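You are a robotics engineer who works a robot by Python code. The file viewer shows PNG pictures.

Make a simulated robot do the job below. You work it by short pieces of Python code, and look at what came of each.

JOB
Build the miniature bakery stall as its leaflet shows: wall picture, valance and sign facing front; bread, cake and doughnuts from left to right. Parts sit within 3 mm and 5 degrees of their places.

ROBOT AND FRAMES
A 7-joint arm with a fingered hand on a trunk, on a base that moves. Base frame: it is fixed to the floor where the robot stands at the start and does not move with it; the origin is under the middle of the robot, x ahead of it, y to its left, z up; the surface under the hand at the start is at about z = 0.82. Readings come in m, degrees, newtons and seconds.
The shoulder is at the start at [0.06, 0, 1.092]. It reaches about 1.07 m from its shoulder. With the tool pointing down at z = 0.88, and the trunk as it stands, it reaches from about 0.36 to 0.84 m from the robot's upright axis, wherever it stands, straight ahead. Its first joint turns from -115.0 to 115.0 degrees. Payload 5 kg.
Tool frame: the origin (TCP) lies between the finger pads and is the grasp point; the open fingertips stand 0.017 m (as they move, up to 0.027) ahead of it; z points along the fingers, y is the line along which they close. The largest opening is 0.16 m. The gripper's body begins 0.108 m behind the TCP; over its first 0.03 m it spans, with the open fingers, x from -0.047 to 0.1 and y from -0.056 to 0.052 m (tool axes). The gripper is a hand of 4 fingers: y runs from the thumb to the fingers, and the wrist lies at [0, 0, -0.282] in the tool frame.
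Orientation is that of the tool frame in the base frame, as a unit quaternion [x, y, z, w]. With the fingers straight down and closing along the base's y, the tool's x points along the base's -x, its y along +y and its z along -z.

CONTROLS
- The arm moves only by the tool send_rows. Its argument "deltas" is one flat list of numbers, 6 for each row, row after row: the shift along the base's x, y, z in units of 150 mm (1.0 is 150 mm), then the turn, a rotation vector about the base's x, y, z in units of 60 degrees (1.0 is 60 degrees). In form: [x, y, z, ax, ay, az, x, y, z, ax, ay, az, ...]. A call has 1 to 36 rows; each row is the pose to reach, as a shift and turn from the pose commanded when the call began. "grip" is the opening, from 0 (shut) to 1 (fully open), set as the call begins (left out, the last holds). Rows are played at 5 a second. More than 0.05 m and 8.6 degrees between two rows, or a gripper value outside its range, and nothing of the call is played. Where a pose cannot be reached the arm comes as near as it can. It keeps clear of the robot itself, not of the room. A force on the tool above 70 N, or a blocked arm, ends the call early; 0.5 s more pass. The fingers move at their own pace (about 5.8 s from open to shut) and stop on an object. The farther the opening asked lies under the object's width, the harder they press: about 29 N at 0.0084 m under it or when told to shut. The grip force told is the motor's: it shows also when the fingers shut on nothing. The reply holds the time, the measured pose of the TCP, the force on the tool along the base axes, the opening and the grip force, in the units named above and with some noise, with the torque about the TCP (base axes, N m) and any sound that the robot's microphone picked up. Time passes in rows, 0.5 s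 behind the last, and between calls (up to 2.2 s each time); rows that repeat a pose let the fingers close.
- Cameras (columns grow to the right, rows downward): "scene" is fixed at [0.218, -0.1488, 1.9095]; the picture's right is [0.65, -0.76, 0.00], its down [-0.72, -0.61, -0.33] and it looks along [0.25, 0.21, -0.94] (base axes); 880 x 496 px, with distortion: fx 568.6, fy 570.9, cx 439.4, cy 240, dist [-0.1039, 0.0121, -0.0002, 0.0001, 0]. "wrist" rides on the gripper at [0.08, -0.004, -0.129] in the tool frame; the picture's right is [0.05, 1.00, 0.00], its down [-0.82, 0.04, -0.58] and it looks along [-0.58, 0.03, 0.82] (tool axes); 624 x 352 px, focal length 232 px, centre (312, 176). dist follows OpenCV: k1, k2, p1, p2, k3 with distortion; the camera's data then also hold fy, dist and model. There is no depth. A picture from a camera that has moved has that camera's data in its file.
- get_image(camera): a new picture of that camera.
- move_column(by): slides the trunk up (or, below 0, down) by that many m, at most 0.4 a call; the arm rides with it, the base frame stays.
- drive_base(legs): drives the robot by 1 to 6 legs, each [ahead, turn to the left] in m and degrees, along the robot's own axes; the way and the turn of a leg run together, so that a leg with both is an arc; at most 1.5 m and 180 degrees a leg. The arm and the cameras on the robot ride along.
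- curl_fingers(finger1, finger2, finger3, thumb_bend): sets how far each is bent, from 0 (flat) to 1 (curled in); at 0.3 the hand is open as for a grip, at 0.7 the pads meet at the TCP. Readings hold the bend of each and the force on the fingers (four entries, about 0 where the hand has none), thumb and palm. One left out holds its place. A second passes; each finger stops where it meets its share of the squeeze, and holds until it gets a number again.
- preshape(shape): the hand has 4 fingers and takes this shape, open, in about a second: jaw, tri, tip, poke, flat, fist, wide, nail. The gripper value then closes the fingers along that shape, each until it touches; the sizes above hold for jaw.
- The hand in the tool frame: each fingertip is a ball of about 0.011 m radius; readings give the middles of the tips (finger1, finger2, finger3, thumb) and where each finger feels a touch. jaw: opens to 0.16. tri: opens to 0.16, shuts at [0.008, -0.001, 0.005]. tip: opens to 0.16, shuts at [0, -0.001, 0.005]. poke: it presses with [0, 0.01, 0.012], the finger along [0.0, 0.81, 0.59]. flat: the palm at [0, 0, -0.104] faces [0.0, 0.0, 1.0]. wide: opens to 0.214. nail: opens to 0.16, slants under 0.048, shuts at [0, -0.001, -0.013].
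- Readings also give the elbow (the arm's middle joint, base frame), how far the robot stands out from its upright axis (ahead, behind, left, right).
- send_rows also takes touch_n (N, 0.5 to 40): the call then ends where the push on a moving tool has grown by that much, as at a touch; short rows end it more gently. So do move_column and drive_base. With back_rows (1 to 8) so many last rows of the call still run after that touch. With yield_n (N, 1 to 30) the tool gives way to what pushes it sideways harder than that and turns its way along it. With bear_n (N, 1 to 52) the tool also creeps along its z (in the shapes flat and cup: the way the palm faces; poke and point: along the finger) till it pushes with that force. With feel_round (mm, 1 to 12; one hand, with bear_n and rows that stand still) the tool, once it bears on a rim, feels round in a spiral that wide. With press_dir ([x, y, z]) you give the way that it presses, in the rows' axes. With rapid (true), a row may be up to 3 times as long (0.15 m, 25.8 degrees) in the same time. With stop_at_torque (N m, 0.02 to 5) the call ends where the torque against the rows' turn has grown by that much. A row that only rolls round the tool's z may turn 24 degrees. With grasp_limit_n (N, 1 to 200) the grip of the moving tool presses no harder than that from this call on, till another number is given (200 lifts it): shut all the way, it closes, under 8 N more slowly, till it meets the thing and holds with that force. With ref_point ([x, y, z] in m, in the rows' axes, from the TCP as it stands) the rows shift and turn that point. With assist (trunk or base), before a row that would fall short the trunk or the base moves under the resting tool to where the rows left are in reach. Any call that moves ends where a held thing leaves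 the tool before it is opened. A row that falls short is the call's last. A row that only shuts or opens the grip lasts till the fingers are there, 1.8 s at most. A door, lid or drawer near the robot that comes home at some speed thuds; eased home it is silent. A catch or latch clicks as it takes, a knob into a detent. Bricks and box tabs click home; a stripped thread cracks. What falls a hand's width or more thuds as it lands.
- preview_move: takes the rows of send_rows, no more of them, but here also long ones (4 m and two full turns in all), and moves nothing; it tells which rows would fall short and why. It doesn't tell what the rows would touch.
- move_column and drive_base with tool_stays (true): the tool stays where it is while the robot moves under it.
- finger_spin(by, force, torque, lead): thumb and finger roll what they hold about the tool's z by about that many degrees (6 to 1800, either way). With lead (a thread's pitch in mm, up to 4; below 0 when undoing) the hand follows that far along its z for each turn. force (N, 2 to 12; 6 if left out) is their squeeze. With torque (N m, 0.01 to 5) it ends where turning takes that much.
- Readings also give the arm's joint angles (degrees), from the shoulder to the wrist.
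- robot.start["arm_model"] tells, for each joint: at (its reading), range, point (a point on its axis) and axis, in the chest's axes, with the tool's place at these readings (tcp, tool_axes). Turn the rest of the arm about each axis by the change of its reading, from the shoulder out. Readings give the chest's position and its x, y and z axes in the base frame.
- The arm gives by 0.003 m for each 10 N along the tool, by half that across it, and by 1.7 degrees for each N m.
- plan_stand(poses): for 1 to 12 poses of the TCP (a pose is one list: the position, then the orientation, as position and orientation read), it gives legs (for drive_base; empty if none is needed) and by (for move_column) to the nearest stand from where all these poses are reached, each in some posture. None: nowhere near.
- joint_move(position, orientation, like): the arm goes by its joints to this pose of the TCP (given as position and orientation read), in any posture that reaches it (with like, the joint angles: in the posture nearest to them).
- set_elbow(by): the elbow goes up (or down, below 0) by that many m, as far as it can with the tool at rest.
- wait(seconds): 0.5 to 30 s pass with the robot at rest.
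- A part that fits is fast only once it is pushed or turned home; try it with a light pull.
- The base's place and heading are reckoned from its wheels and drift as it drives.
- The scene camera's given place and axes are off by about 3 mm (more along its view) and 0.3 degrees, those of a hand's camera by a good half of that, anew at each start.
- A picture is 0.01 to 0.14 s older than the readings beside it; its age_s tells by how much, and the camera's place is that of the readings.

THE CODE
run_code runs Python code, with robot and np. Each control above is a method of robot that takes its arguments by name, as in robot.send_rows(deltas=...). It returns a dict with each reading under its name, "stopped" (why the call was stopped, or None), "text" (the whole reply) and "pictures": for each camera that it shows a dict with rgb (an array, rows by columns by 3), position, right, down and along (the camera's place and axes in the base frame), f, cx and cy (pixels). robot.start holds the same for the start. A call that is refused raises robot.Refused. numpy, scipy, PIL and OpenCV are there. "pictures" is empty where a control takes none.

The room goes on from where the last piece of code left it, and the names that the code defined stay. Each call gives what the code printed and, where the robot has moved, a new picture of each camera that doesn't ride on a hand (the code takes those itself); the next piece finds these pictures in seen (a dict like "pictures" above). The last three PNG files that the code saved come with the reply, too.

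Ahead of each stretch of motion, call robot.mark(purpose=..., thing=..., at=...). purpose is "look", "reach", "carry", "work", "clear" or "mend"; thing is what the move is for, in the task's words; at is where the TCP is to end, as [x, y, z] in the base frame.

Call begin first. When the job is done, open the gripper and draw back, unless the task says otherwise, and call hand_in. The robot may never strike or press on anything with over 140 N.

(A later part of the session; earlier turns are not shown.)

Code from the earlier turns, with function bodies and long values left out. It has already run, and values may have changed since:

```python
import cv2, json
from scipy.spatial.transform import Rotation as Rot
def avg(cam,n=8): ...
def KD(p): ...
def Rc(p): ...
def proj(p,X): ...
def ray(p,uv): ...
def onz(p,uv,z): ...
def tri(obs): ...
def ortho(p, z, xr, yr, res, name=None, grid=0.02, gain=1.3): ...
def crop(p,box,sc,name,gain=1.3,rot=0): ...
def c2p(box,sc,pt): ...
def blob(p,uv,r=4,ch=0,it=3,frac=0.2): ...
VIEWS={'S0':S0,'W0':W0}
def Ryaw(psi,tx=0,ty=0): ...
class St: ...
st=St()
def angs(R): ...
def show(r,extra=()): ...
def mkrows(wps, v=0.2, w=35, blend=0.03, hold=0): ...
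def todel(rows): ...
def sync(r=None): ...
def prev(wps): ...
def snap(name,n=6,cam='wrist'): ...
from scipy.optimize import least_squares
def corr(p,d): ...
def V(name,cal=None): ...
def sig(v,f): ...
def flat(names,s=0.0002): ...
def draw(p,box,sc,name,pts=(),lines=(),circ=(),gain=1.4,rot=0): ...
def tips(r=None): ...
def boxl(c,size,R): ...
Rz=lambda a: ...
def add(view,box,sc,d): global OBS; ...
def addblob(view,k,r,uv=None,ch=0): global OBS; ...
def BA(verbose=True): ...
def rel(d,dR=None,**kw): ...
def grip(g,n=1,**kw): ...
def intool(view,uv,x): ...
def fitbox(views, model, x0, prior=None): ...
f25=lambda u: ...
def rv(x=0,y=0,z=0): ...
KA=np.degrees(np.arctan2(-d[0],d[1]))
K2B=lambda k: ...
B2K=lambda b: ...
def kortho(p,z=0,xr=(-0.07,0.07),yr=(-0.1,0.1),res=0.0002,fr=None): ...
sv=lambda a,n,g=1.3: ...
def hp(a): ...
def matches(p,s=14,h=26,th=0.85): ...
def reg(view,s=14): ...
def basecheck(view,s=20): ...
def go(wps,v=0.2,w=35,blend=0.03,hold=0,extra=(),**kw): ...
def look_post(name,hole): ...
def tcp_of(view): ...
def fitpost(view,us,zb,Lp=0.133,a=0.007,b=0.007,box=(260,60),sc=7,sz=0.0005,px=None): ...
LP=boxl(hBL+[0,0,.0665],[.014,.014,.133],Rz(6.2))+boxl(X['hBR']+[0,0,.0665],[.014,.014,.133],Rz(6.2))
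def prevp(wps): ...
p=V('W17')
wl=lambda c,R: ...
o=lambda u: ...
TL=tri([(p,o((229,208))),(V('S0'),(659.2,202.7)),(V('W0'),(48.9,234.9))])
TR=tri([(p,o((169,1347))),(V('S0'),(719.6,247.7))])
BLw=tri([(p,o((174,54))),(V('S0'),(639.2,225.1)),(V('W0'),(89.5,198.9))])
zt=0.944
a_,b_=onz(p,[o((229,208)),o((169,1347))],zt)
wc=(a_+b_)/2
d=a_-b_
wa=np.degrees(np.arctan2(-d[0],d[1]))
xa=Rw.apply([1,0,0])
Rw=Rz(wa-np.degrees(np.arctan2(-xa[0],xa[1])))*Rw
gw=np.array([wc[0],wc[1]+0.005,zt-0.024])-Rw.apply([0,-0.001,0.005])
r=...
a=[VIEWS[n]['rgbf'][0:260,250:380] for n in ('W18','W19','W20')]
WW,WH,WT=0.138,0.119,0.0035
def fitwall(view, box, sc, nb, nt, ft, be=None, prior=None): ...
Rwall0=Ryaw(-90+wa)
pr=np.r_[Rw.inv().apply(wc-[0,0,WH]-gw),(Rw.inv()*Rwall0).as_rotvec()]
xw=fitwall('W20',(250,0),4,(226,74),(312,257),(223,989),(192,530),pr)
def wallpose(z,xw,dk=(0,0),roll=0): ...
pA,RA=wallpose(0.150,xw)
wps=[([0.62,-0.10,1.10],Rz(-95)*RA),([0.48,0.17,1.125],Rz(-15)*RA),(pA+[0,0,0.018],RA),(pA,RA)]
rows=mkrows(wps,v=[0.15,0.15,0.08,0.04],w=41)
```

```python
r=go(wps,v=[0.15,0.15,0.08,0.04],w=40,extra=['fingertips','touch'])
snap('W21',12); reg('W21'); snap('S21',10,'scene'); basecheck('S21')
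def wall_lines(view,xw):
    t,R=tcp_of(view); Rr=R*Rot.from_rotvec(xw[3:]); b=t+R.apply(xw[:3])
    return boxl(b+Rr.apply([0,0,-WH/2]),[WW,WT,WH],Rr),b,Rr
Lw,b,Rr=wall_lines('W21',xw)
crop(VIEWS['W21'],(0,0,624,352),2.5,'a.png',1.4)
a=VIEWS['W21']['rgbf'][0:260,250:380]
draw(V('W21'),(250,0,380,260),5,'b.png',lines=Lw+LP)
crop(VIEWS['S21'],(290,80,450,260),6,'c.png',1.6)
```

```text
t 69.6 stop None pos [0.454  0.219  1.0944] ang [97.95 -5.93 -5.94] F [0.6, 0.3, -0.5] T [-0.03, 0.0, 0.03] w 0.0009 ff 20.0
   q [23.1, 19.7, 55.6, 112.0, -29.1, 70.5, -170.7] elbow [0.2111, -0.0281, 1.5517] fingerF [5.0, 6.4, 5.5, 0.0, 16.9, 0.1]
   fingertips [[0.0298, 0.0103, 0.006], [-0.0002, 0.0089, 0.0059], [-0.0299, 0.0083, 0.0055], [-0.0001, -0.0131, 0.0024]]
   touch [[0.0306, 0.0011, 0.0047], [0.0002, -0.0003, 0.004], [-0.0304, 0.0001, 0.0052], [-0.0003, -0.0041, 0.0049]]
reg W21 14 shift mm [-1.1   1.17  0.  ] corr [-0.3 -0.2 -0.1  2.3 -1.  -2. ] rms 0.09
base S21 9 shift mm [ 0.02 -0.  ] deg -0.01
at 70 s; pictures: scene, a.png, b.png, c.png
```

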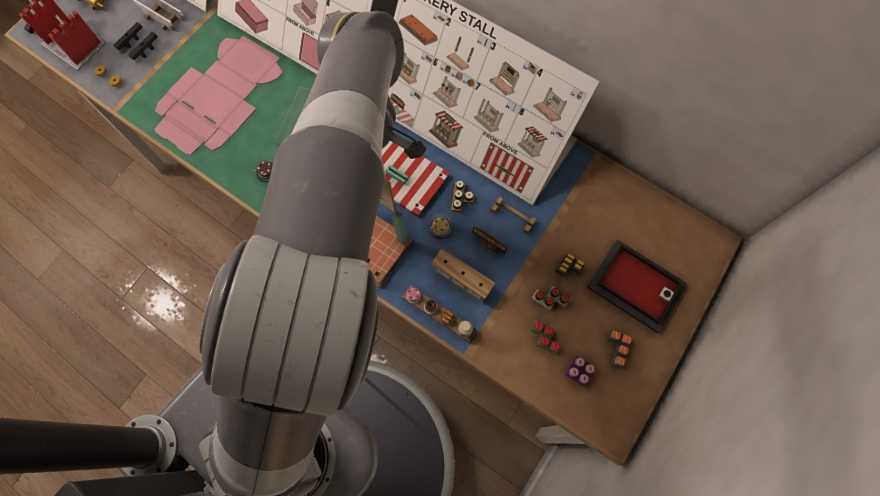

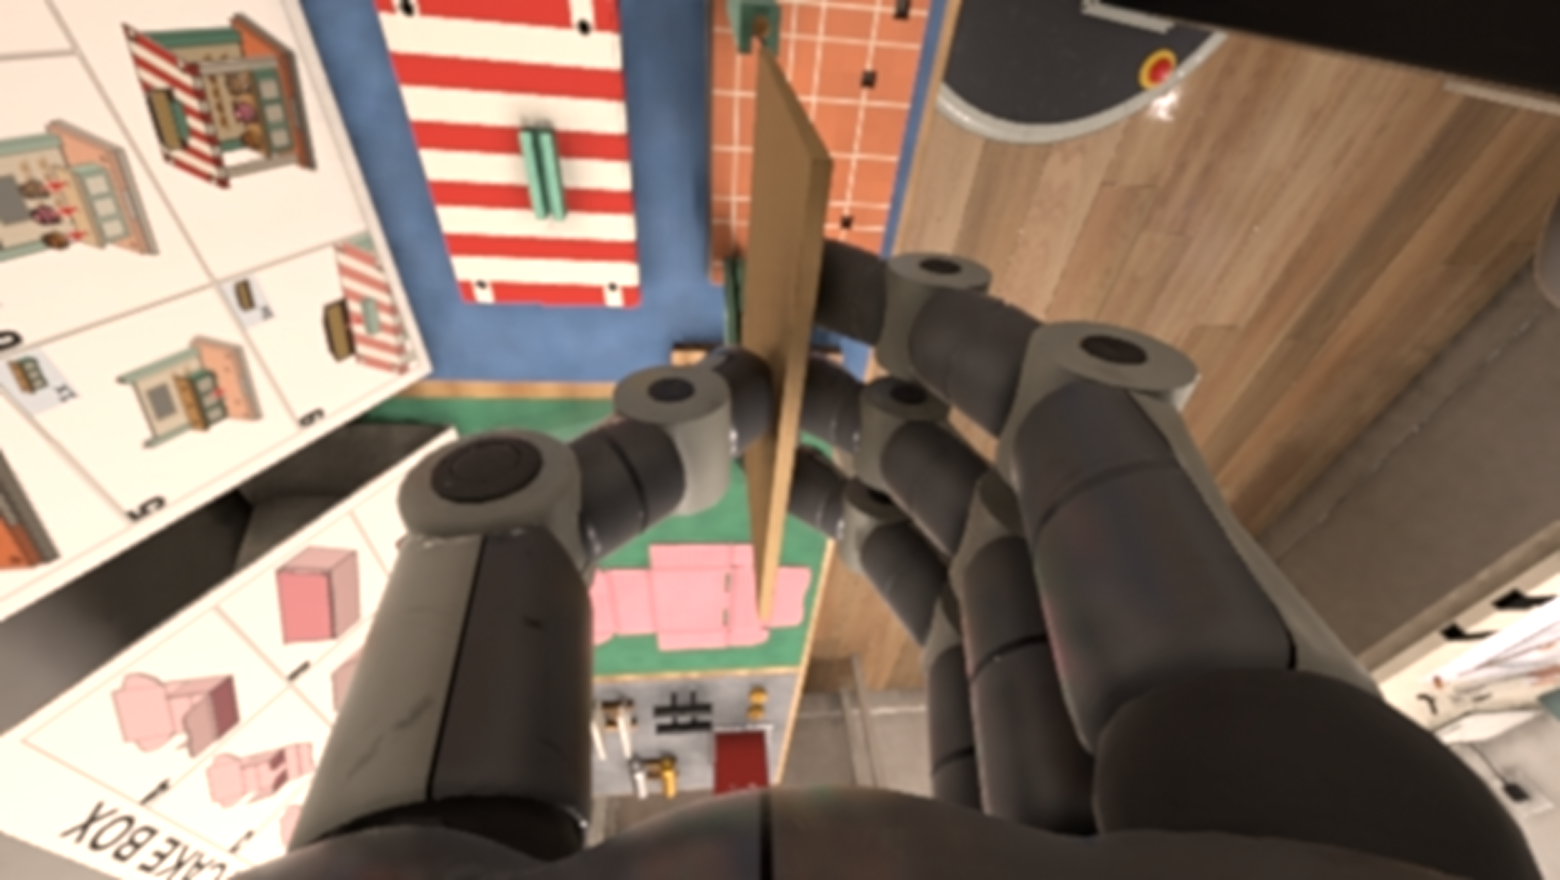

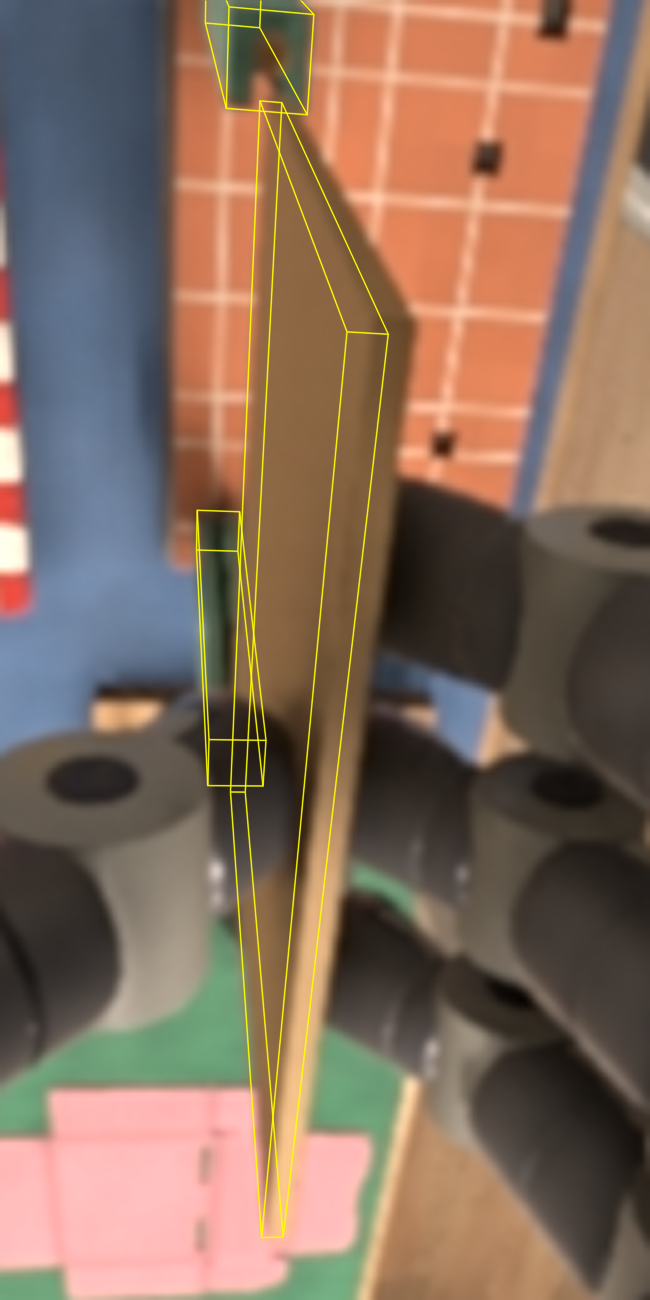

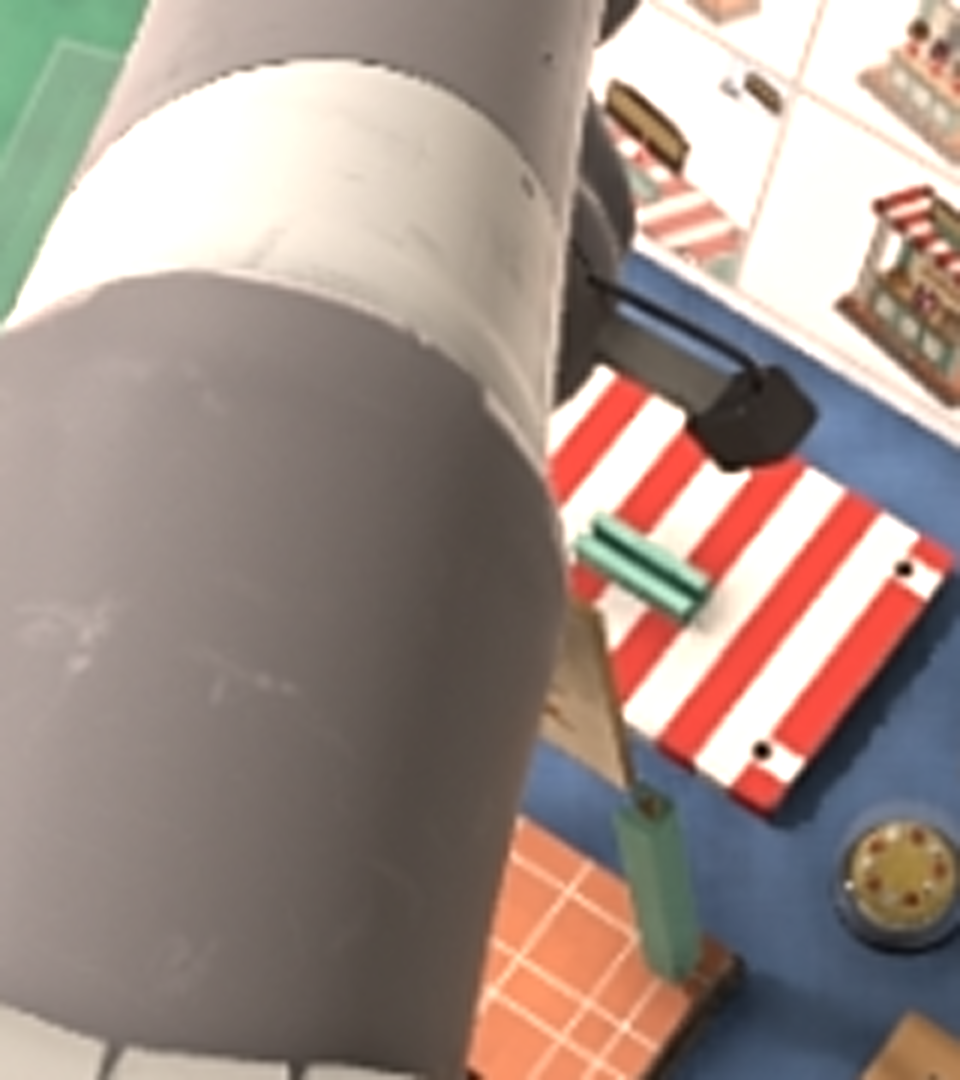

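```python
crop(VIEWS['W21'],(285,0,345,80),14,'a.png',2.0)
crop(VIEWS['W21'],(280,80,340,260),7,'b.png',2.0)
crop(VIEWS['S21'],(372,170,417,230),16,'c.png',2.0)
```

```text
at 70 s; pictures: a.png, b.png, c.png
```

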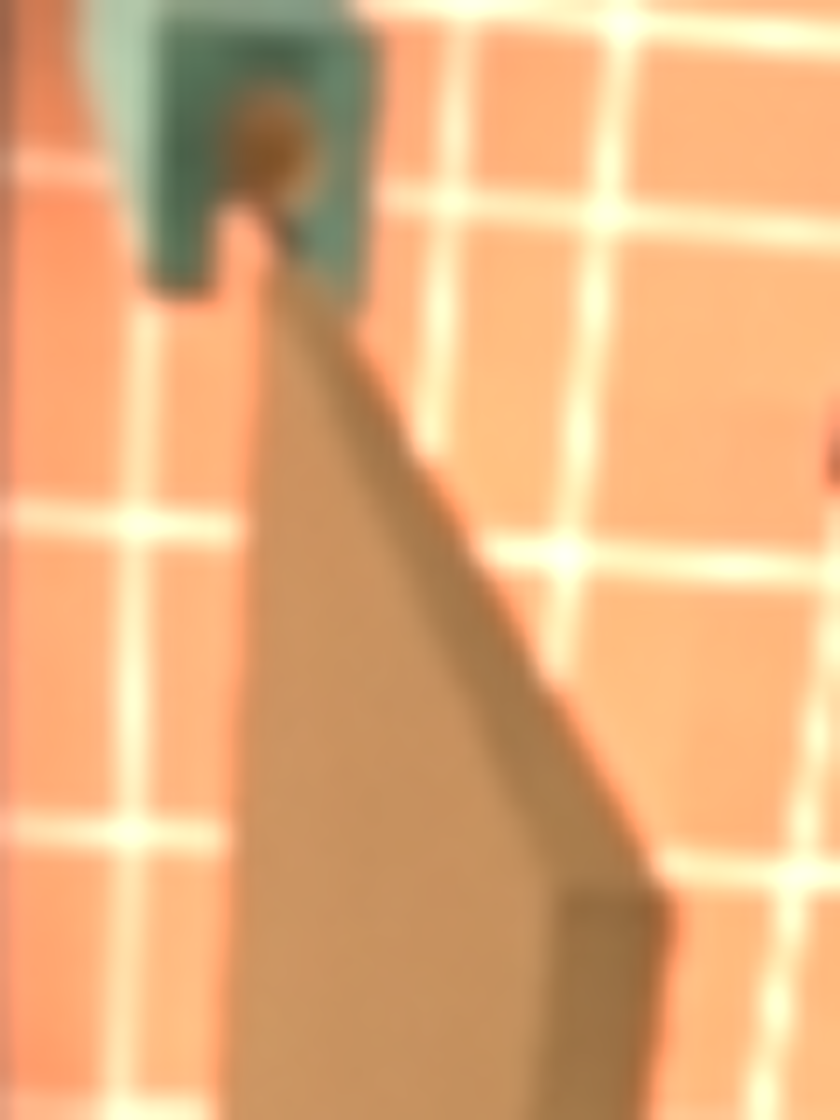

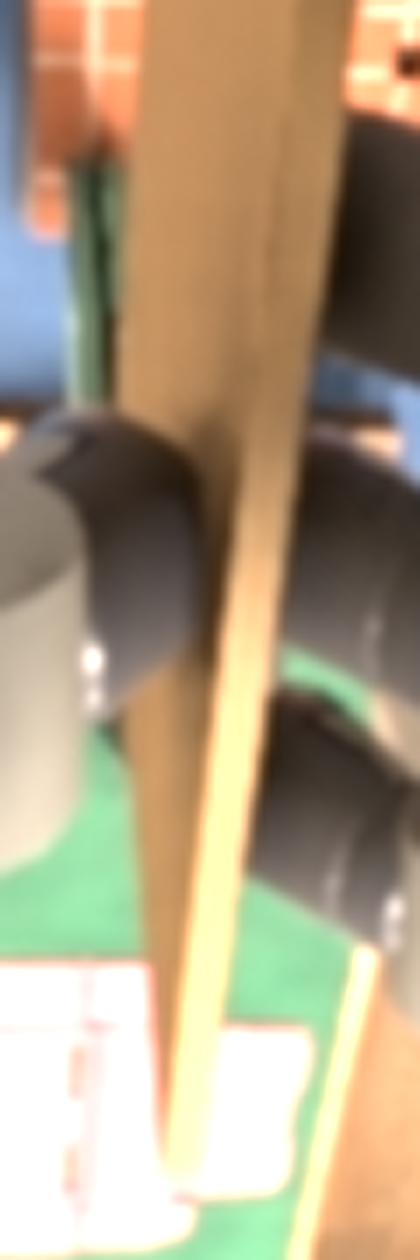

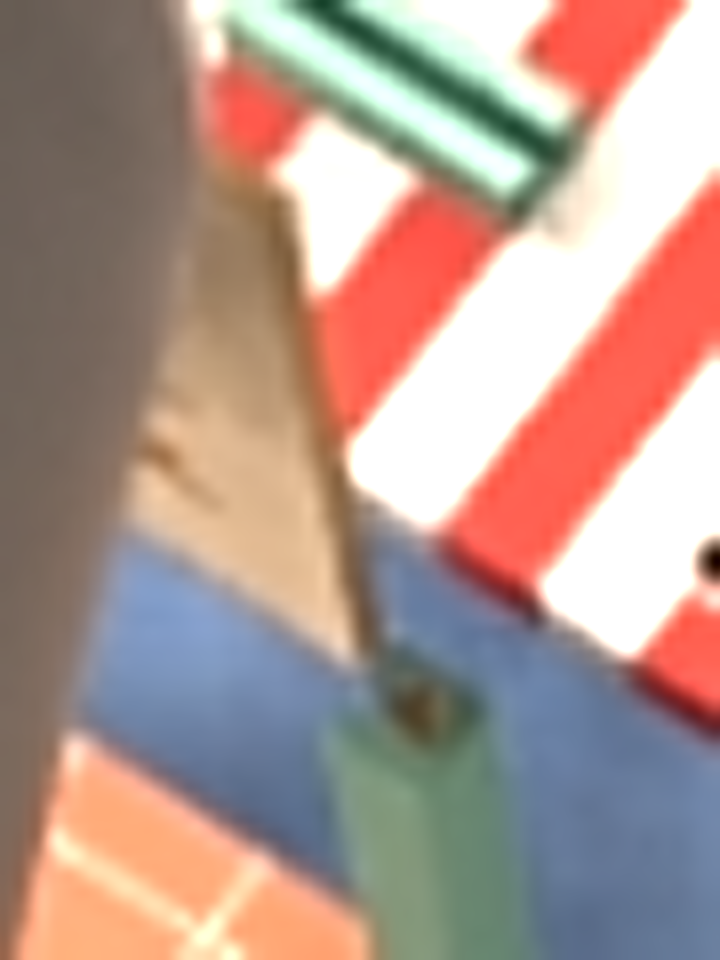

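```python
from scipy.ndimage import map_coordinates
def lum(view):
    p=VIEWS[view]
    if 'lum' not in p: p['lum']=((p['rgbf']@[.299,.587,.114])/255)**2.2
    return p['lum']
def edgefit(segfun,x0,prior,rng=(2.5,1.5,1.2),thr=0.08,step=2.5,quiet=False):
    # segfun(x)-> list of (view,A,B) in base frame
    x=np.array(x0,float); cams={}
    for rg in rng:
        M=[]
        for i,(v,A,B) in enumerate(segfun(x)):
            p=cams.setdefault(v,V(v)); a,b=proj(p,[A,B]); Ln=np.linalg.norm(b-a); n=np.array([b[1]-a[1],a[0]-b[0]])/Ln
            k=max(1,int(Ln/step)); s=np.arange(-rg-1.2,rg+1.21,0.1); pts=[]
            for t in (np.arange(k)+.5)/k:
                c=a+t*(b-a); q=c+np.outer(s,n)
                if q[:,0].min()<0 or q[:,1].min()<0 or q[:,0].max()>lum(v).shape[1]-1 or q[:,1].max()>lum(v).shape[0]-1: continue
                I=cv2.remap(lum(v).astype(np.float32),q[None,:,0].astype(np.float32),q[None,:,1].astype(np.float32),cv2.INTER_CUBIC)[0].astype(float)
                ker=np.arange(-12,13)*0.1; ker=ker*np.exp(-ker**2/(2*.5**2)); ker/=np.abs(ker).sum()/2
                g=np.abs(np.correlate(I,ker,'valid')); j=g.argmax()
                if 0<j<len(g)-1 and g[j]/max(I[j+12],1e-3)>thr: pts.append(q[j+12])
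            if pts: M.append((i,v,np.array(pts)))
        def parts(x):
            S=segfun(x); r=[]
            for i,v,pts in M:
                a,b=proj(cams[v],[S[i][1],S[i][2]]); n=np.array([b[1]-a[1],a[0]-b[0]]); r.append((pts-a)@n/np.linalg.norm(n))
            return r
        def res(x): return np.concatenate([r/0.25 for r in parts(x)]+[np.repeat(np.atleast_1d(prior(x)),9)/1.5])
        x=least_squares(res,x,loss='soft_l1',x_scale=1e-3).x
    if not quiet: print('edges',' '.join('%d:%d/%.1f'%(m[0],len(r),np.median(r)) for m,r in zip(M,parts(x))))
    return x
def wall_fit(wv,sv_,x0,hide=0):
    t,R=tcp_of(wv)
    def segs(x):
        Rr=R*Rot.from_rotvec(x[3:6]); b=t+R.apply(x[:3]); w,h,k=x[6]/2,x[7],x[8]/2; T=lambda *m:b+Rr.apply(m)
        S=[(wv,T(w,k,-.02-hide),T(w,k,-h+.002)),(wv,T(w,-k,-.02-hide),T(w,-k,-h+.002)),(wv,T(w-.008,-k,0),T(-.035,-k,0)),(wv,T(w-.002,k,-h),T(-w+.004,k,-h)),(wv,T(w-.002,-k,-h),T(-w+.004,-k,-h)),
           (wv,T(-w,-k,-.05),T(-w,-k,-h+.004)),(wv,T(w,-k*.5,-h),T(w,k*.5,-h)),(wv,T(-w,-k*.5,-h),T(-w,k*.5,-h))]
        if sv_: S+=[(sv_,T(w,k,-.005-hide),T(w,k,-h+.02)),(sv_,T(w,-k,-.01-hide),T(w,-k,-h+.005)),(sv_,T(w-.003,k,0),T(w-.022,k,0))]
        return S
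    return edgefit(segs,x0,lambda x:np.r_[(x-x0)[[0,2,4,6,7,8]]/[.002,.001,.01,.0005,.001,.0005],Rot.from_rotvec(x[3:6]).inv().apply(np.array([0,-0.0018,0.005])-x[:3])[1]/0.001])
def wall_rep(wv,x):
    t,R=tcp_of(wv); Rr=R*Rot.from_rotvec(x[3:6]); b=t+R.apply(x[:3])
    c=[B2K(b+Rr.apply([s*x[6]/2,0,z])) for z in (0,-x[7]) for s in (1,-1)]
    print('in tool',x[:3],np.degrees(x[3:6]),x[6:]); print('kit mm: bottom R,L',np.round(c[0]*1e3,1),np.round(c[1]*1e3,1),'top R,L',np.round(c[2]*1e3,1),np.round(c[3]*1e3,1)); return b,Rr
f=lambda box,sc,u:tuple((np.array(c2p(box,sc,u))))
x1=fitwall('W21',(0,0),1,f((285,0),14,(297,250)),f((285,0),14,(612,888)),f((280,80),7,(181,1195)),f((280,80),7,(117,380)),pr)
xw=wall_fit('W21','S21',np.r_[x1,WW,WH,WT]); b,Rr=wall_rep('W21',xw)
xw2=wall_fit('W21',None,np.r_[x1,WW,WH,WT]); wall_rep('W21',xw2)
print('right post top',B2K(onz(V('W21'),[f((285,0),14,u) for u in [(160,18),(385,32),(362,315),(143,300),(215,300),(222,205)]],0.9775))*1e3)
print('W16 grooves',B2K(onz(V('W16'),[f((100,40),6,u) for u in [(1226,512),(250,480),(1274,521)]],0.9775))*1e3)
```

```text
res [-1.7  0.1  0.6  0.  -1.4 -0.4 -2.2 -1.1  0.8 -2.1 -0.5] in tool [ 0.0065 -0.0104  0.0957] [6.1278 5.6903 1.8592]
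edges 0:18/-0.1 1:16/0.1 2:36/-0.1 3:65/-0.0 4:64/-0.0 5:22/0.2 6:1/0.2 7:1/-0.6 8:7/-0.3 9:6/0.6 10:4/0.5
in tool [ 0.006  -0.0106  0.0971] [6.2734 5.5821 1.9417] [0.1379 0.1192 0.0038]
kit mm: bottom R,L [ 41.9 -70.2 151.6] [ 43.1  67.7 151.9] top R,L [ 41.2 -70.5 270.8] [ 42.3  67.4 271.1]
edges 0:18/-0.2 1:16/0.1 2:35/-0.0 3:65/-0.0 4:64/-0.0 5:22/0.2 6:1/0.3 7:1/-0.2
in tool [ 0.0065 -0.0106  0.096 ] [6.2711 5.7622 1.9092] [0.1379 0.1189 0.0037]
kit mm: bottom R,L [ 42.1 -70.8 152.9] [ 43.1  67.1 152.8] top R,L [ 41.4 -70.7 271.8] [ 42.4  67.2 271.6]
right post top [[ 48.6077 -79.2776 132.9822]
 [ 35.3728 -79.5747 132.9822]
 [ 35.6519 -65.4739 132.9822]
 [ 49.1502 -65.3493 132.9822]
 [ 44.7478 -65.6444 132.9822]
 [ 44.5519 -70.4912 132.9822]]
W16 grooves [[ 42.9716  67.9453 132.9822]
 [ 43.1629 -68.7018 132.9822]
 [ 44.1176  75.0071 132.9822]]
at 70 s; pictures: none, as the robot has not moved
```

```python
def correct(b,Rr,bt,Rt):
    # move the commanded pose so that object frame (b,Rr) comes to (bt,Rt)
    dR=Rt*Rr.inv(); return bt+dR.apply(st.p-b),dR*st.R
pn,Rn=correct(b,Rr,K2B([0.0423,0,0.1385]),Ryaw(90+KA,0,1.5))
r=go([(pn+[0,0,0.007],Rn),(pn,Rn)],v=0.015,w=5)
def wall_look(n,hide=0):
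    global xw,b,Rr
    snap('W%d'%n,10); reg('W%d'%n); snap('S%d'%n,6,'scene')
    xw=wall_fit('W%d'%n,'S%d'%n,xw,hide); b,Rr=wall_rep('W%d'%n,xw)
    Lw=boxl(b+Rr.apply([0,0,-xw[7]/2]),xw[[6,8,7]],Rr)
    draw(V('W%d'%n),(280,0,345,160),8,'a.png',lines=Lw+LP,gain=1.8); crop(VIEWS['W%d'%n],(285,0,345,60),14,'b.png',1.8)
wall_look(22)
```

```text
t 71.3 stop None pos [0.4542 0.2219 1.081 ] ang [98.29 -6.18 -4.51] F [0.0, -0.2, 0.0] T [-0.03, -0.02, 0.02] w 0.0009 ff 20.2
   q [20.4, 21.5, 54.3, 111.9, -31.7, 70.1, -168.2] elbow [0.2263, -0.0259, 1.5448] fingerF [5.0, 6.4, 5.5, 0.0, 16.9, 0.0]
reg W22 12 shift mm [-1.85 -0.34  0.  ] corr [-0.5  0.   0.1 -0.4 -2.8 -2.4] rms 0.1
edges 0:18/-0.0 1:17/0.1 2:38/-0.0 3:66/-0.0 4:60/0.1 5:20/0.0 6:1/0.2 8:6/0.8 9:5/0.2 10:4/0.1
in tool [ 0.0067 -0.0094  0.0986] [6.3467 5.6432 1.892 ] [0.1379 0.1189 0.0038]
kit mm: bottom R,L [ 41.9 -69.4 138.5] [ 41.9  68.4 135.6] top R,L [ 41.3 -67.  257.4] [ 41.2  70.9 254.5]
at 71 s; pictures: scene, a.png, b.png
```

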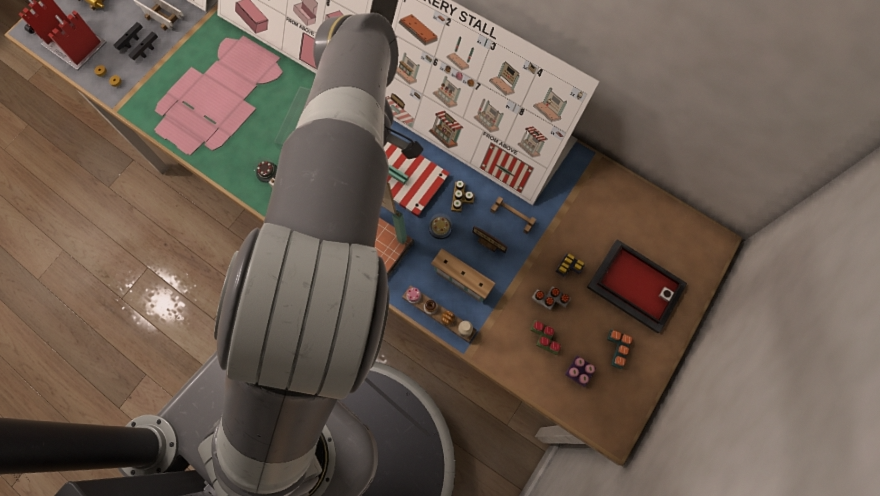

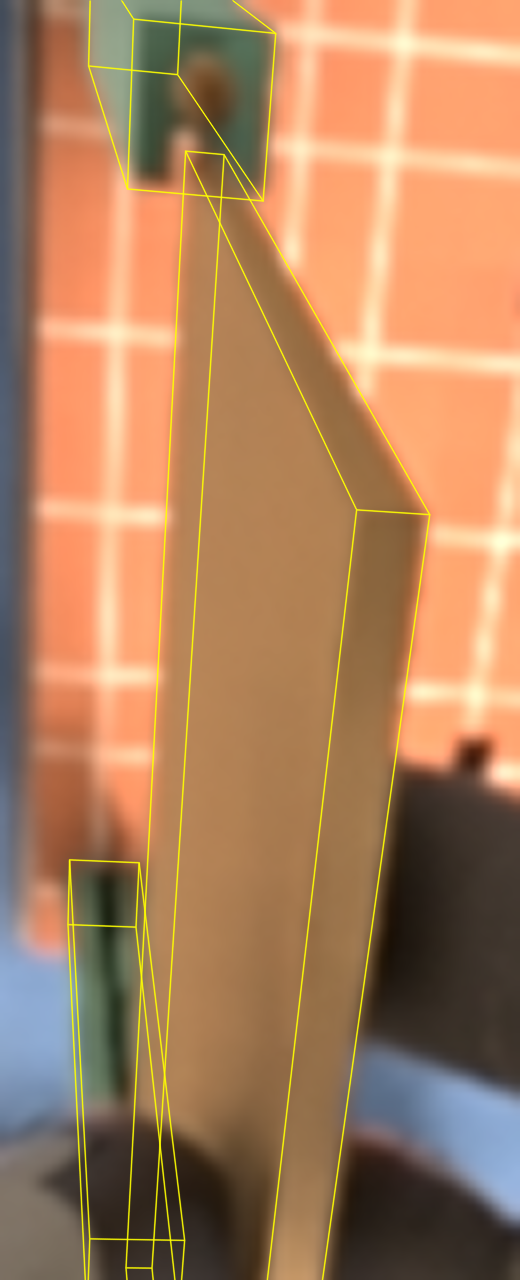

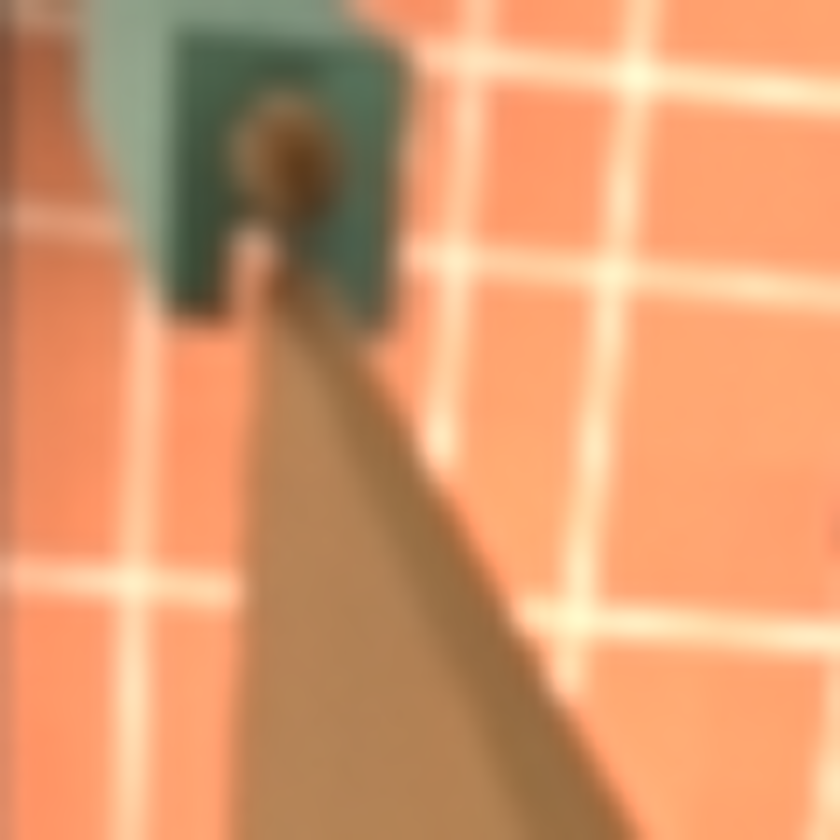

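```python
KD3=lambda d:Rz(KA).apply(np.array(d,float))
r=rel(KD3([0.0002,0.0002,-0.011]),v=0.007,touch_n=1.5)
wall_look(23,0.005)
```

```text
t 73.6 stop None pos [0.4538 0.2221 1.0713] ang [98.29 -6.18 -4.51] F [0.0, -0.2, -0.5] T [-0.01, 0.02, 0.0] w 0.0 ff 20.1
   q [19.8, 22.5, 53.8, 112.6, -32.1, 68.4, -166.9] elbow [0.2307, -0.0269, 1.541] fingerF [4.8, 6.9, 5.6, 0.0, 17.3, 0.1]
reg W23 13 shift mm [ 0.28 -0.97  0.  ] corr [ 0.1  0.5 -0.2 -1.6  0.3 -0. ] rms 0.12
edges 0:18/-0.1 1:16/0.1 2:7/-0.2 3:5/-0.0 5:5/0.2 8:7/0.6 9:5/-0.2 10:4/0.2
in tool [ 0.0059 -0.0121  0.1001] [7.4712 5.5819 2.1402] [0.1378 0.1186 0.0039]
kit mm: bottom R,L [ 42.2 -67.8 127.8] [ 42.9  70.  125.2] top R,L [ 39.7 -65.6 246.4] [ 40.4  72.2 243.8]
at 74 s; pictures: scene, a.png, b.png
```

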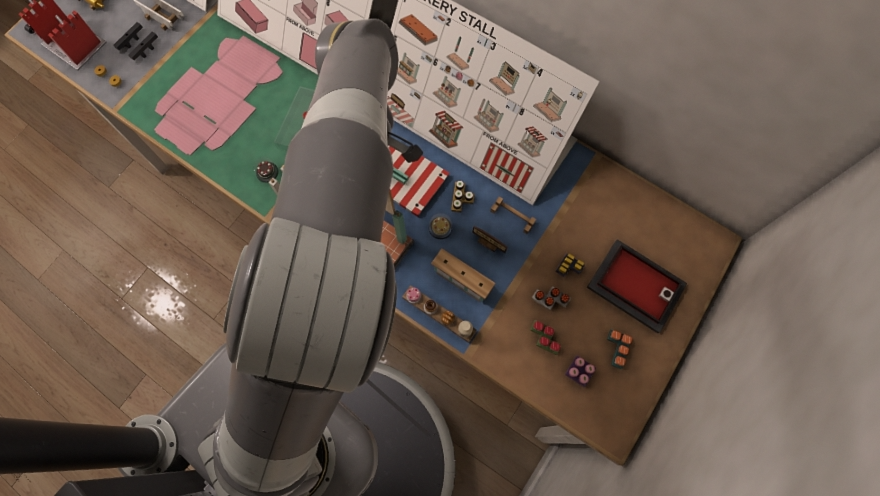

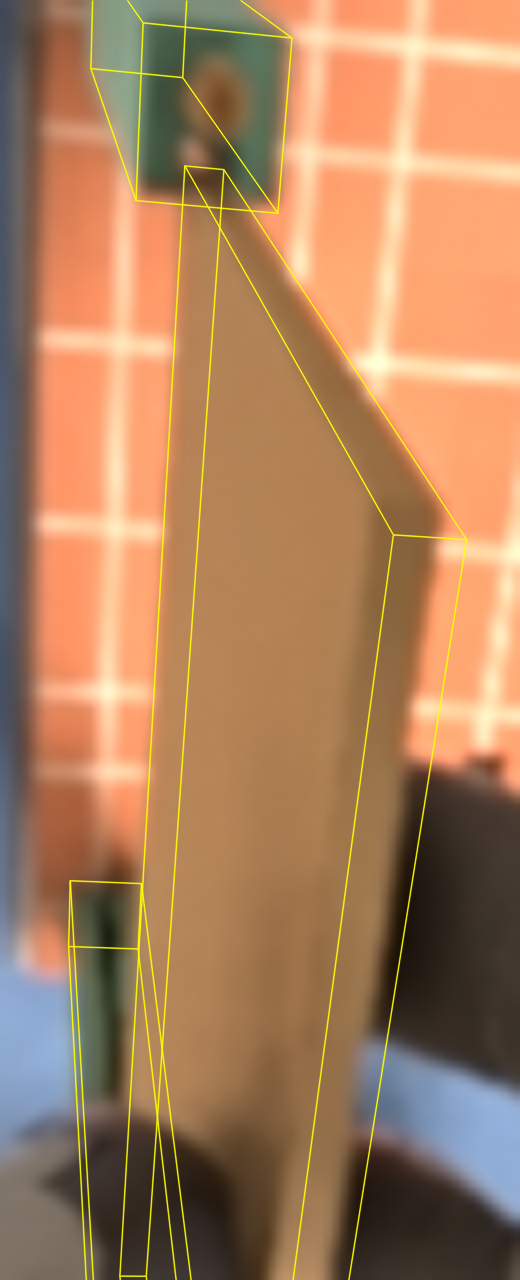

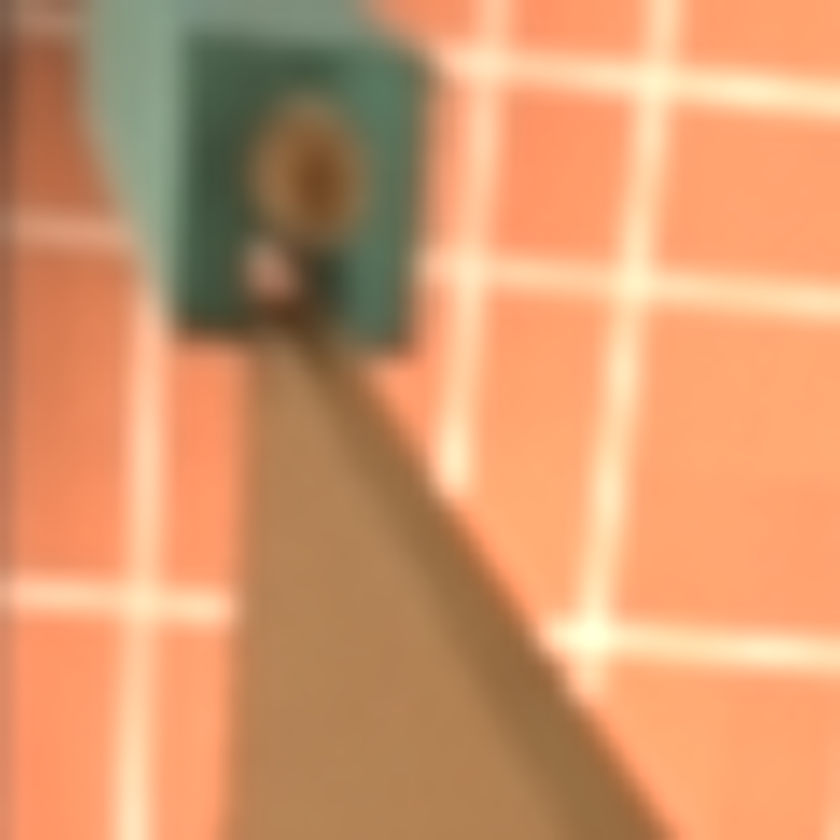

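```python
xw=np.r_[0.0067,-0.0106,0.098,np.radians([6.35,5.64,1.9]),0.1379,0.119,0.0038]
xw=wall_fit('W23','S23',xw,0.005); b,Rr=wall_rep('W23',xw)
p1,R1=correct(b,Rr,K2B([0.0422,-0.0002,0.112]),Ryaw(90+KA)); print(p1-st.p,np.degrees((R1*st.R.inv()).as_rotvec()))
if np.linalg.norm((p1-st.p)[:2])<0.004:
    r=go([(p1,R1),(p1-[0,0,0.05],R1)],v=[0.012,0.025],touch_n=2.5)
    snap('W24',8); reg('W24'); snap('S24',6,'scene')
    LW=lambda z:boxl(K2B([0.0422,0,z+.0595]),[.0038,.138,.119],Rz(KA))
    draw(V('W24'),(260,0,380,260),5,'a.png',lines=LW(0.062)+LP,gain=1.8); draw(V('S24'),(300,140,430,260),7,'b.png',lines=LP,gain=1.8)
```

```text
edges 0:16/-0.0 1:16/0.1 2:37/-0.1 3:69/0.0 4:64/-0.0 5:21/-0.0 8:7/0.9 9:7/0.5 10:4/0.2
in tool [ 0.0059 -0.0125  0.1006] [7.0355 4.9401 2.3828] [0.1379 0.1186 0.0039]
kit mm: bottom R,L [ 42.3 -67.8 126.4] [ 43.6  70.1 125.3] top R,L [ 40.8 -66.8 245. ] [ 42.   71.1 243.9]
[ 0.0008 -0.0021 -0.0139] [0.3822 0.786  0.5328]
t 77.5 stop None pos [0.4544 0.2201 1.0059] ang [98.75 -7.05 -4.69] F [-0.3, -0.3, -0.1] T [-0.04, 0.02, 0.01] w 0.0 ff 20.3
   q [16.0, 29.4, 49.6, 115.0, -35.5, 60.3, -161.1] elbow [0.2726, -0.0276, 1.5204] fingerF [5.6, 7.0, 5.6, 0.0, 18.2, 0.1]
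reg W24 11 shift mm [-0.25  0.08  0.  ] corr [-0.1 -0.  -0.1  0.1  0.2 -1.6] rms 0.11
at 78 s; pictures: scene, a.png, b.png
```

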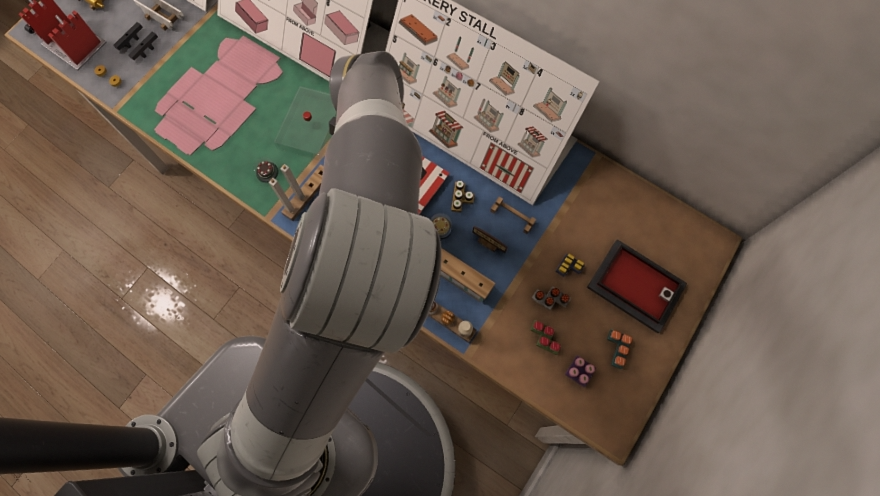

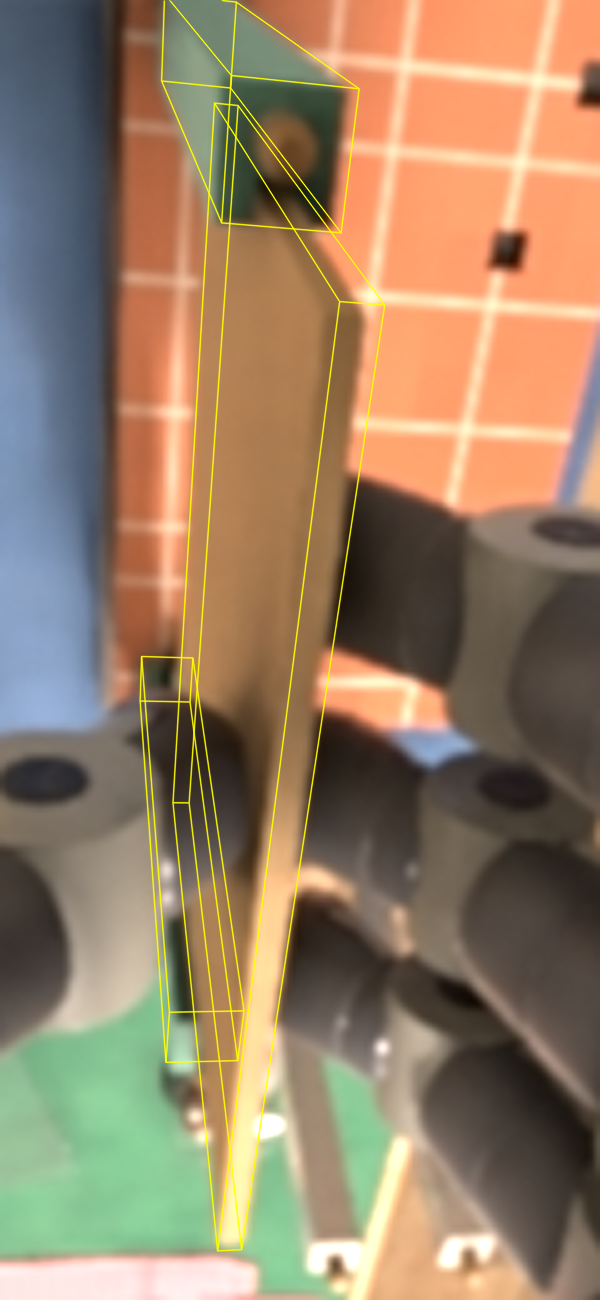

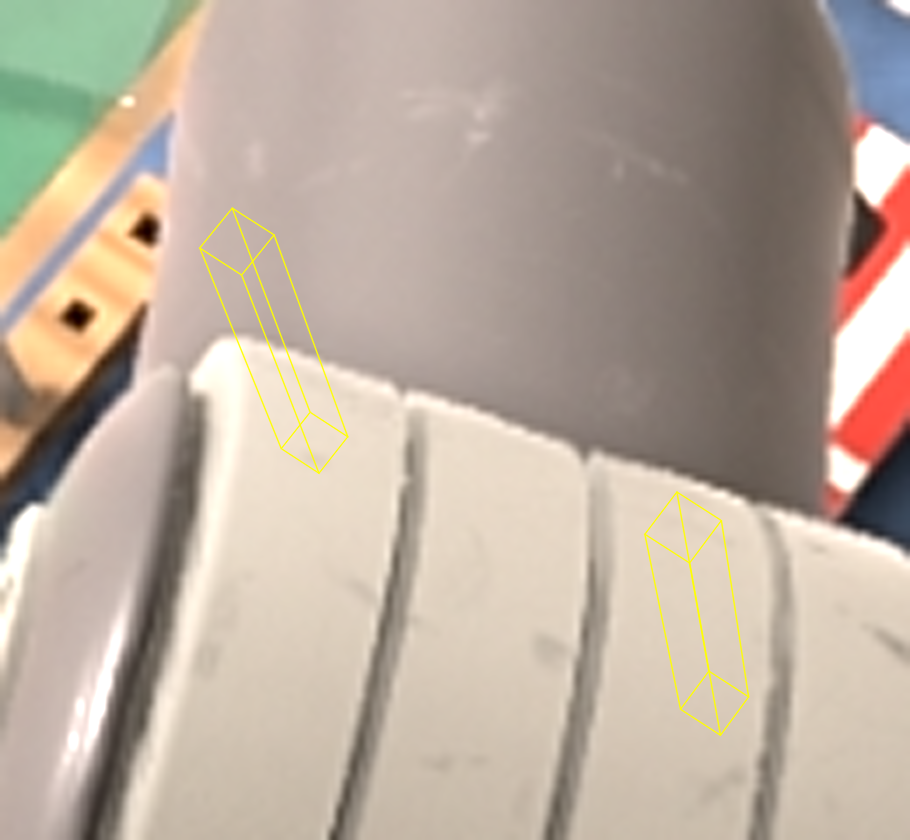

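```python
R1=Rz(-0.45)*st.R; p1=st.p+KD3([-0.0006,0,-0.015])
r=go([(p1,R1),([p1[0],p1[1],0.951],R1),([p1[0],p1[1],0.938],R1)],v=[0.025,0.025,0.01],touch_n=3,extra=['touch'])
snap('W25',8); reg('W25')
draw(V('W25'),(240,0,400,300),4.5,'a.png',lines=LW(0.0)+LP,gain=1.8)
```

```text
t 81.3 stop stopped in row 17: the force on the tool changed by as much as was asked; the commanded pose now lies on the row's line, as far along as the tool got pos [0.4542 0.2193 0.9469] ang [98.34 -6.97 -4.74] F [0.6, -0.4, 1.8] T [0.04, 0.0, -0.03] w 0.0 ff 19.9
   q [12.3, 35.4, 45.0, 116.6, -38.8, 52.2, -154.6] elbow [0.3078, -0.0245, 1.4945] fingerF [6.1, 7.3, 5.2, 0.0, 18.5, 0.1]
   touch [[0.0301, 0.0015, 0.0051], [-0.0004, -0.0003, 0.005], [-0.0305, -0.0003, 0.0046], [-0.0001, -0.0044, 0.0047]]
reg W25 6 shift mm [ 0.07 -0.2   0.  ] corr [ 0.   0.1 -0.  -0.6  0.1 -0.1] rms 0.11
at 81 s; pictures: scene, a.png
```

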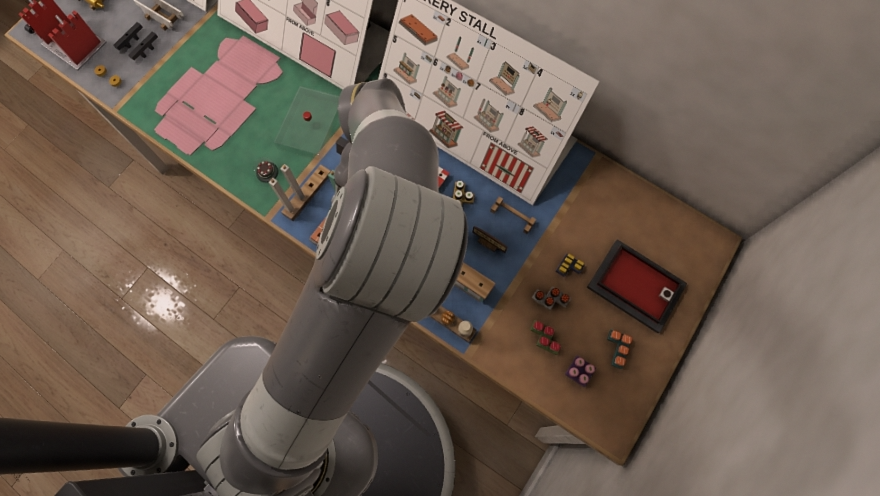

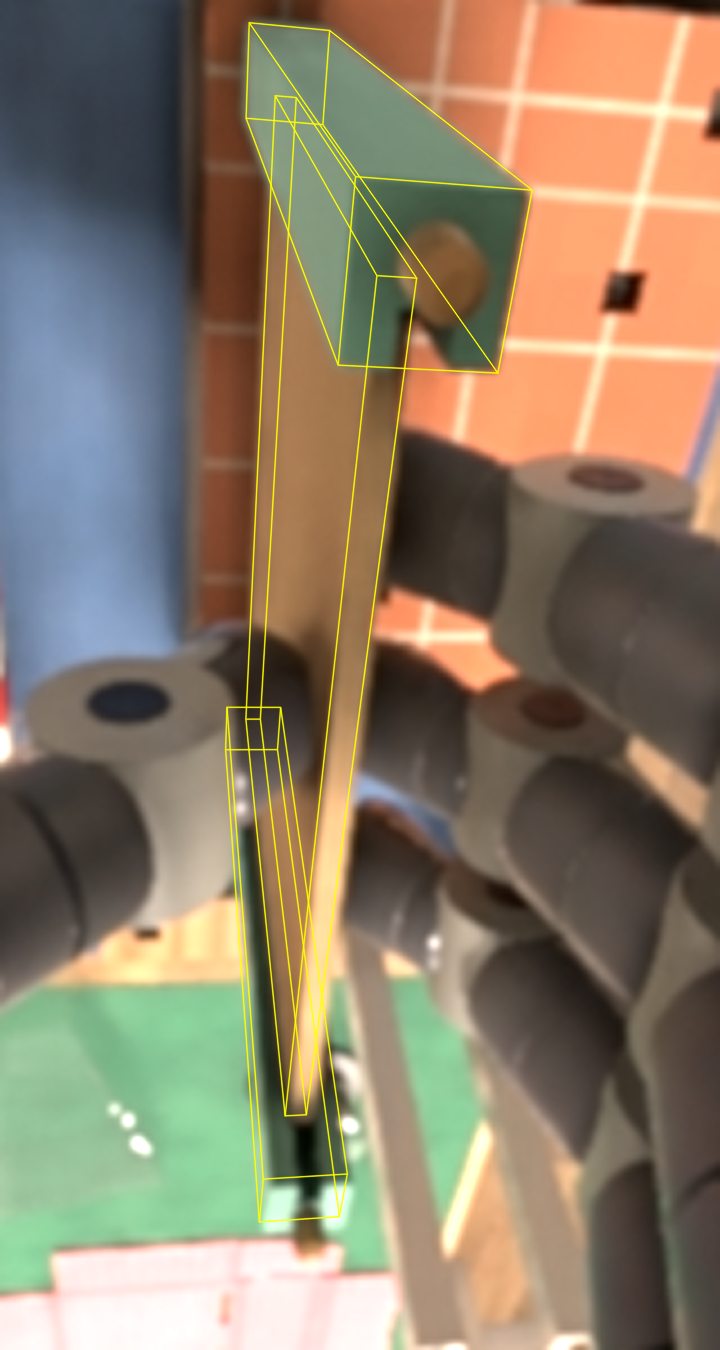

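```python
robot.mark(purpose='clear',thing='wall with the picture',at=[0.454,0.219,1.02])
grip(0.03)
r=go([(st.p+[0,0,0.075],st.R)],v=0.1)
snap('W26',10); reg('W26')
draw(V('W26'),(0,0,624,352),2.5,'a.png',lines=LW(0.0)+LP,gain=1.5)
crop(VIEWS['W6'],(345,130,495,200),10,'b.png',1.7)
crop(VIEWS['S16'],(395,240,505,350),10,'c.png',1.6)
```

```text
t 82.5 stop None pos [0.4543 0.2194 0.9467] ang [98.33 -6.99 -4.57] F [0.1, -0.2, -0.6] T [-0.03, -0.01, 0.0] w 0.0306 ff 0.0
   q [12.2, 35.4, 44.9, 116.6, -38.9, 52.2, -154.6] elbow [0.3078, -0.0245, 1.4945] fingerF [0.0, 0.1, 0.1, 0.0, 0.0, 0.0]
   fingertips [[0.0305, 0.0253, 0.0066], [0.0006, 0.0243, 0.0055], [-0.0298, 0.0257, 0.0063], [0.0004, -0.0276, 0.0036]]
t 84.2 stop None pos [0.4535 0.2206 1.0219] ang [98.24 -6.9  -4.64] F [0.1, 0.4, -0.5] T [0.0, -0.05, 0.03] w 0.0306 ff 0.0
   q [17.4, 27.7, 51.0, 114.7, -34.7, 62.3, -162.2] elbow [0.2629, -0.0327, 1.5241] fingerF [0.1, 0.0, 0.0, 0.1, 0.0, 0.1]
reg W26 19 shift mm [-1.14  1.07  0.  ] corr [-0.3 -0.7  0.6  1.8 -1.  -2.7] rms 0.12
at 84 s; pictures: scene, a.png, b.png, c.png
```

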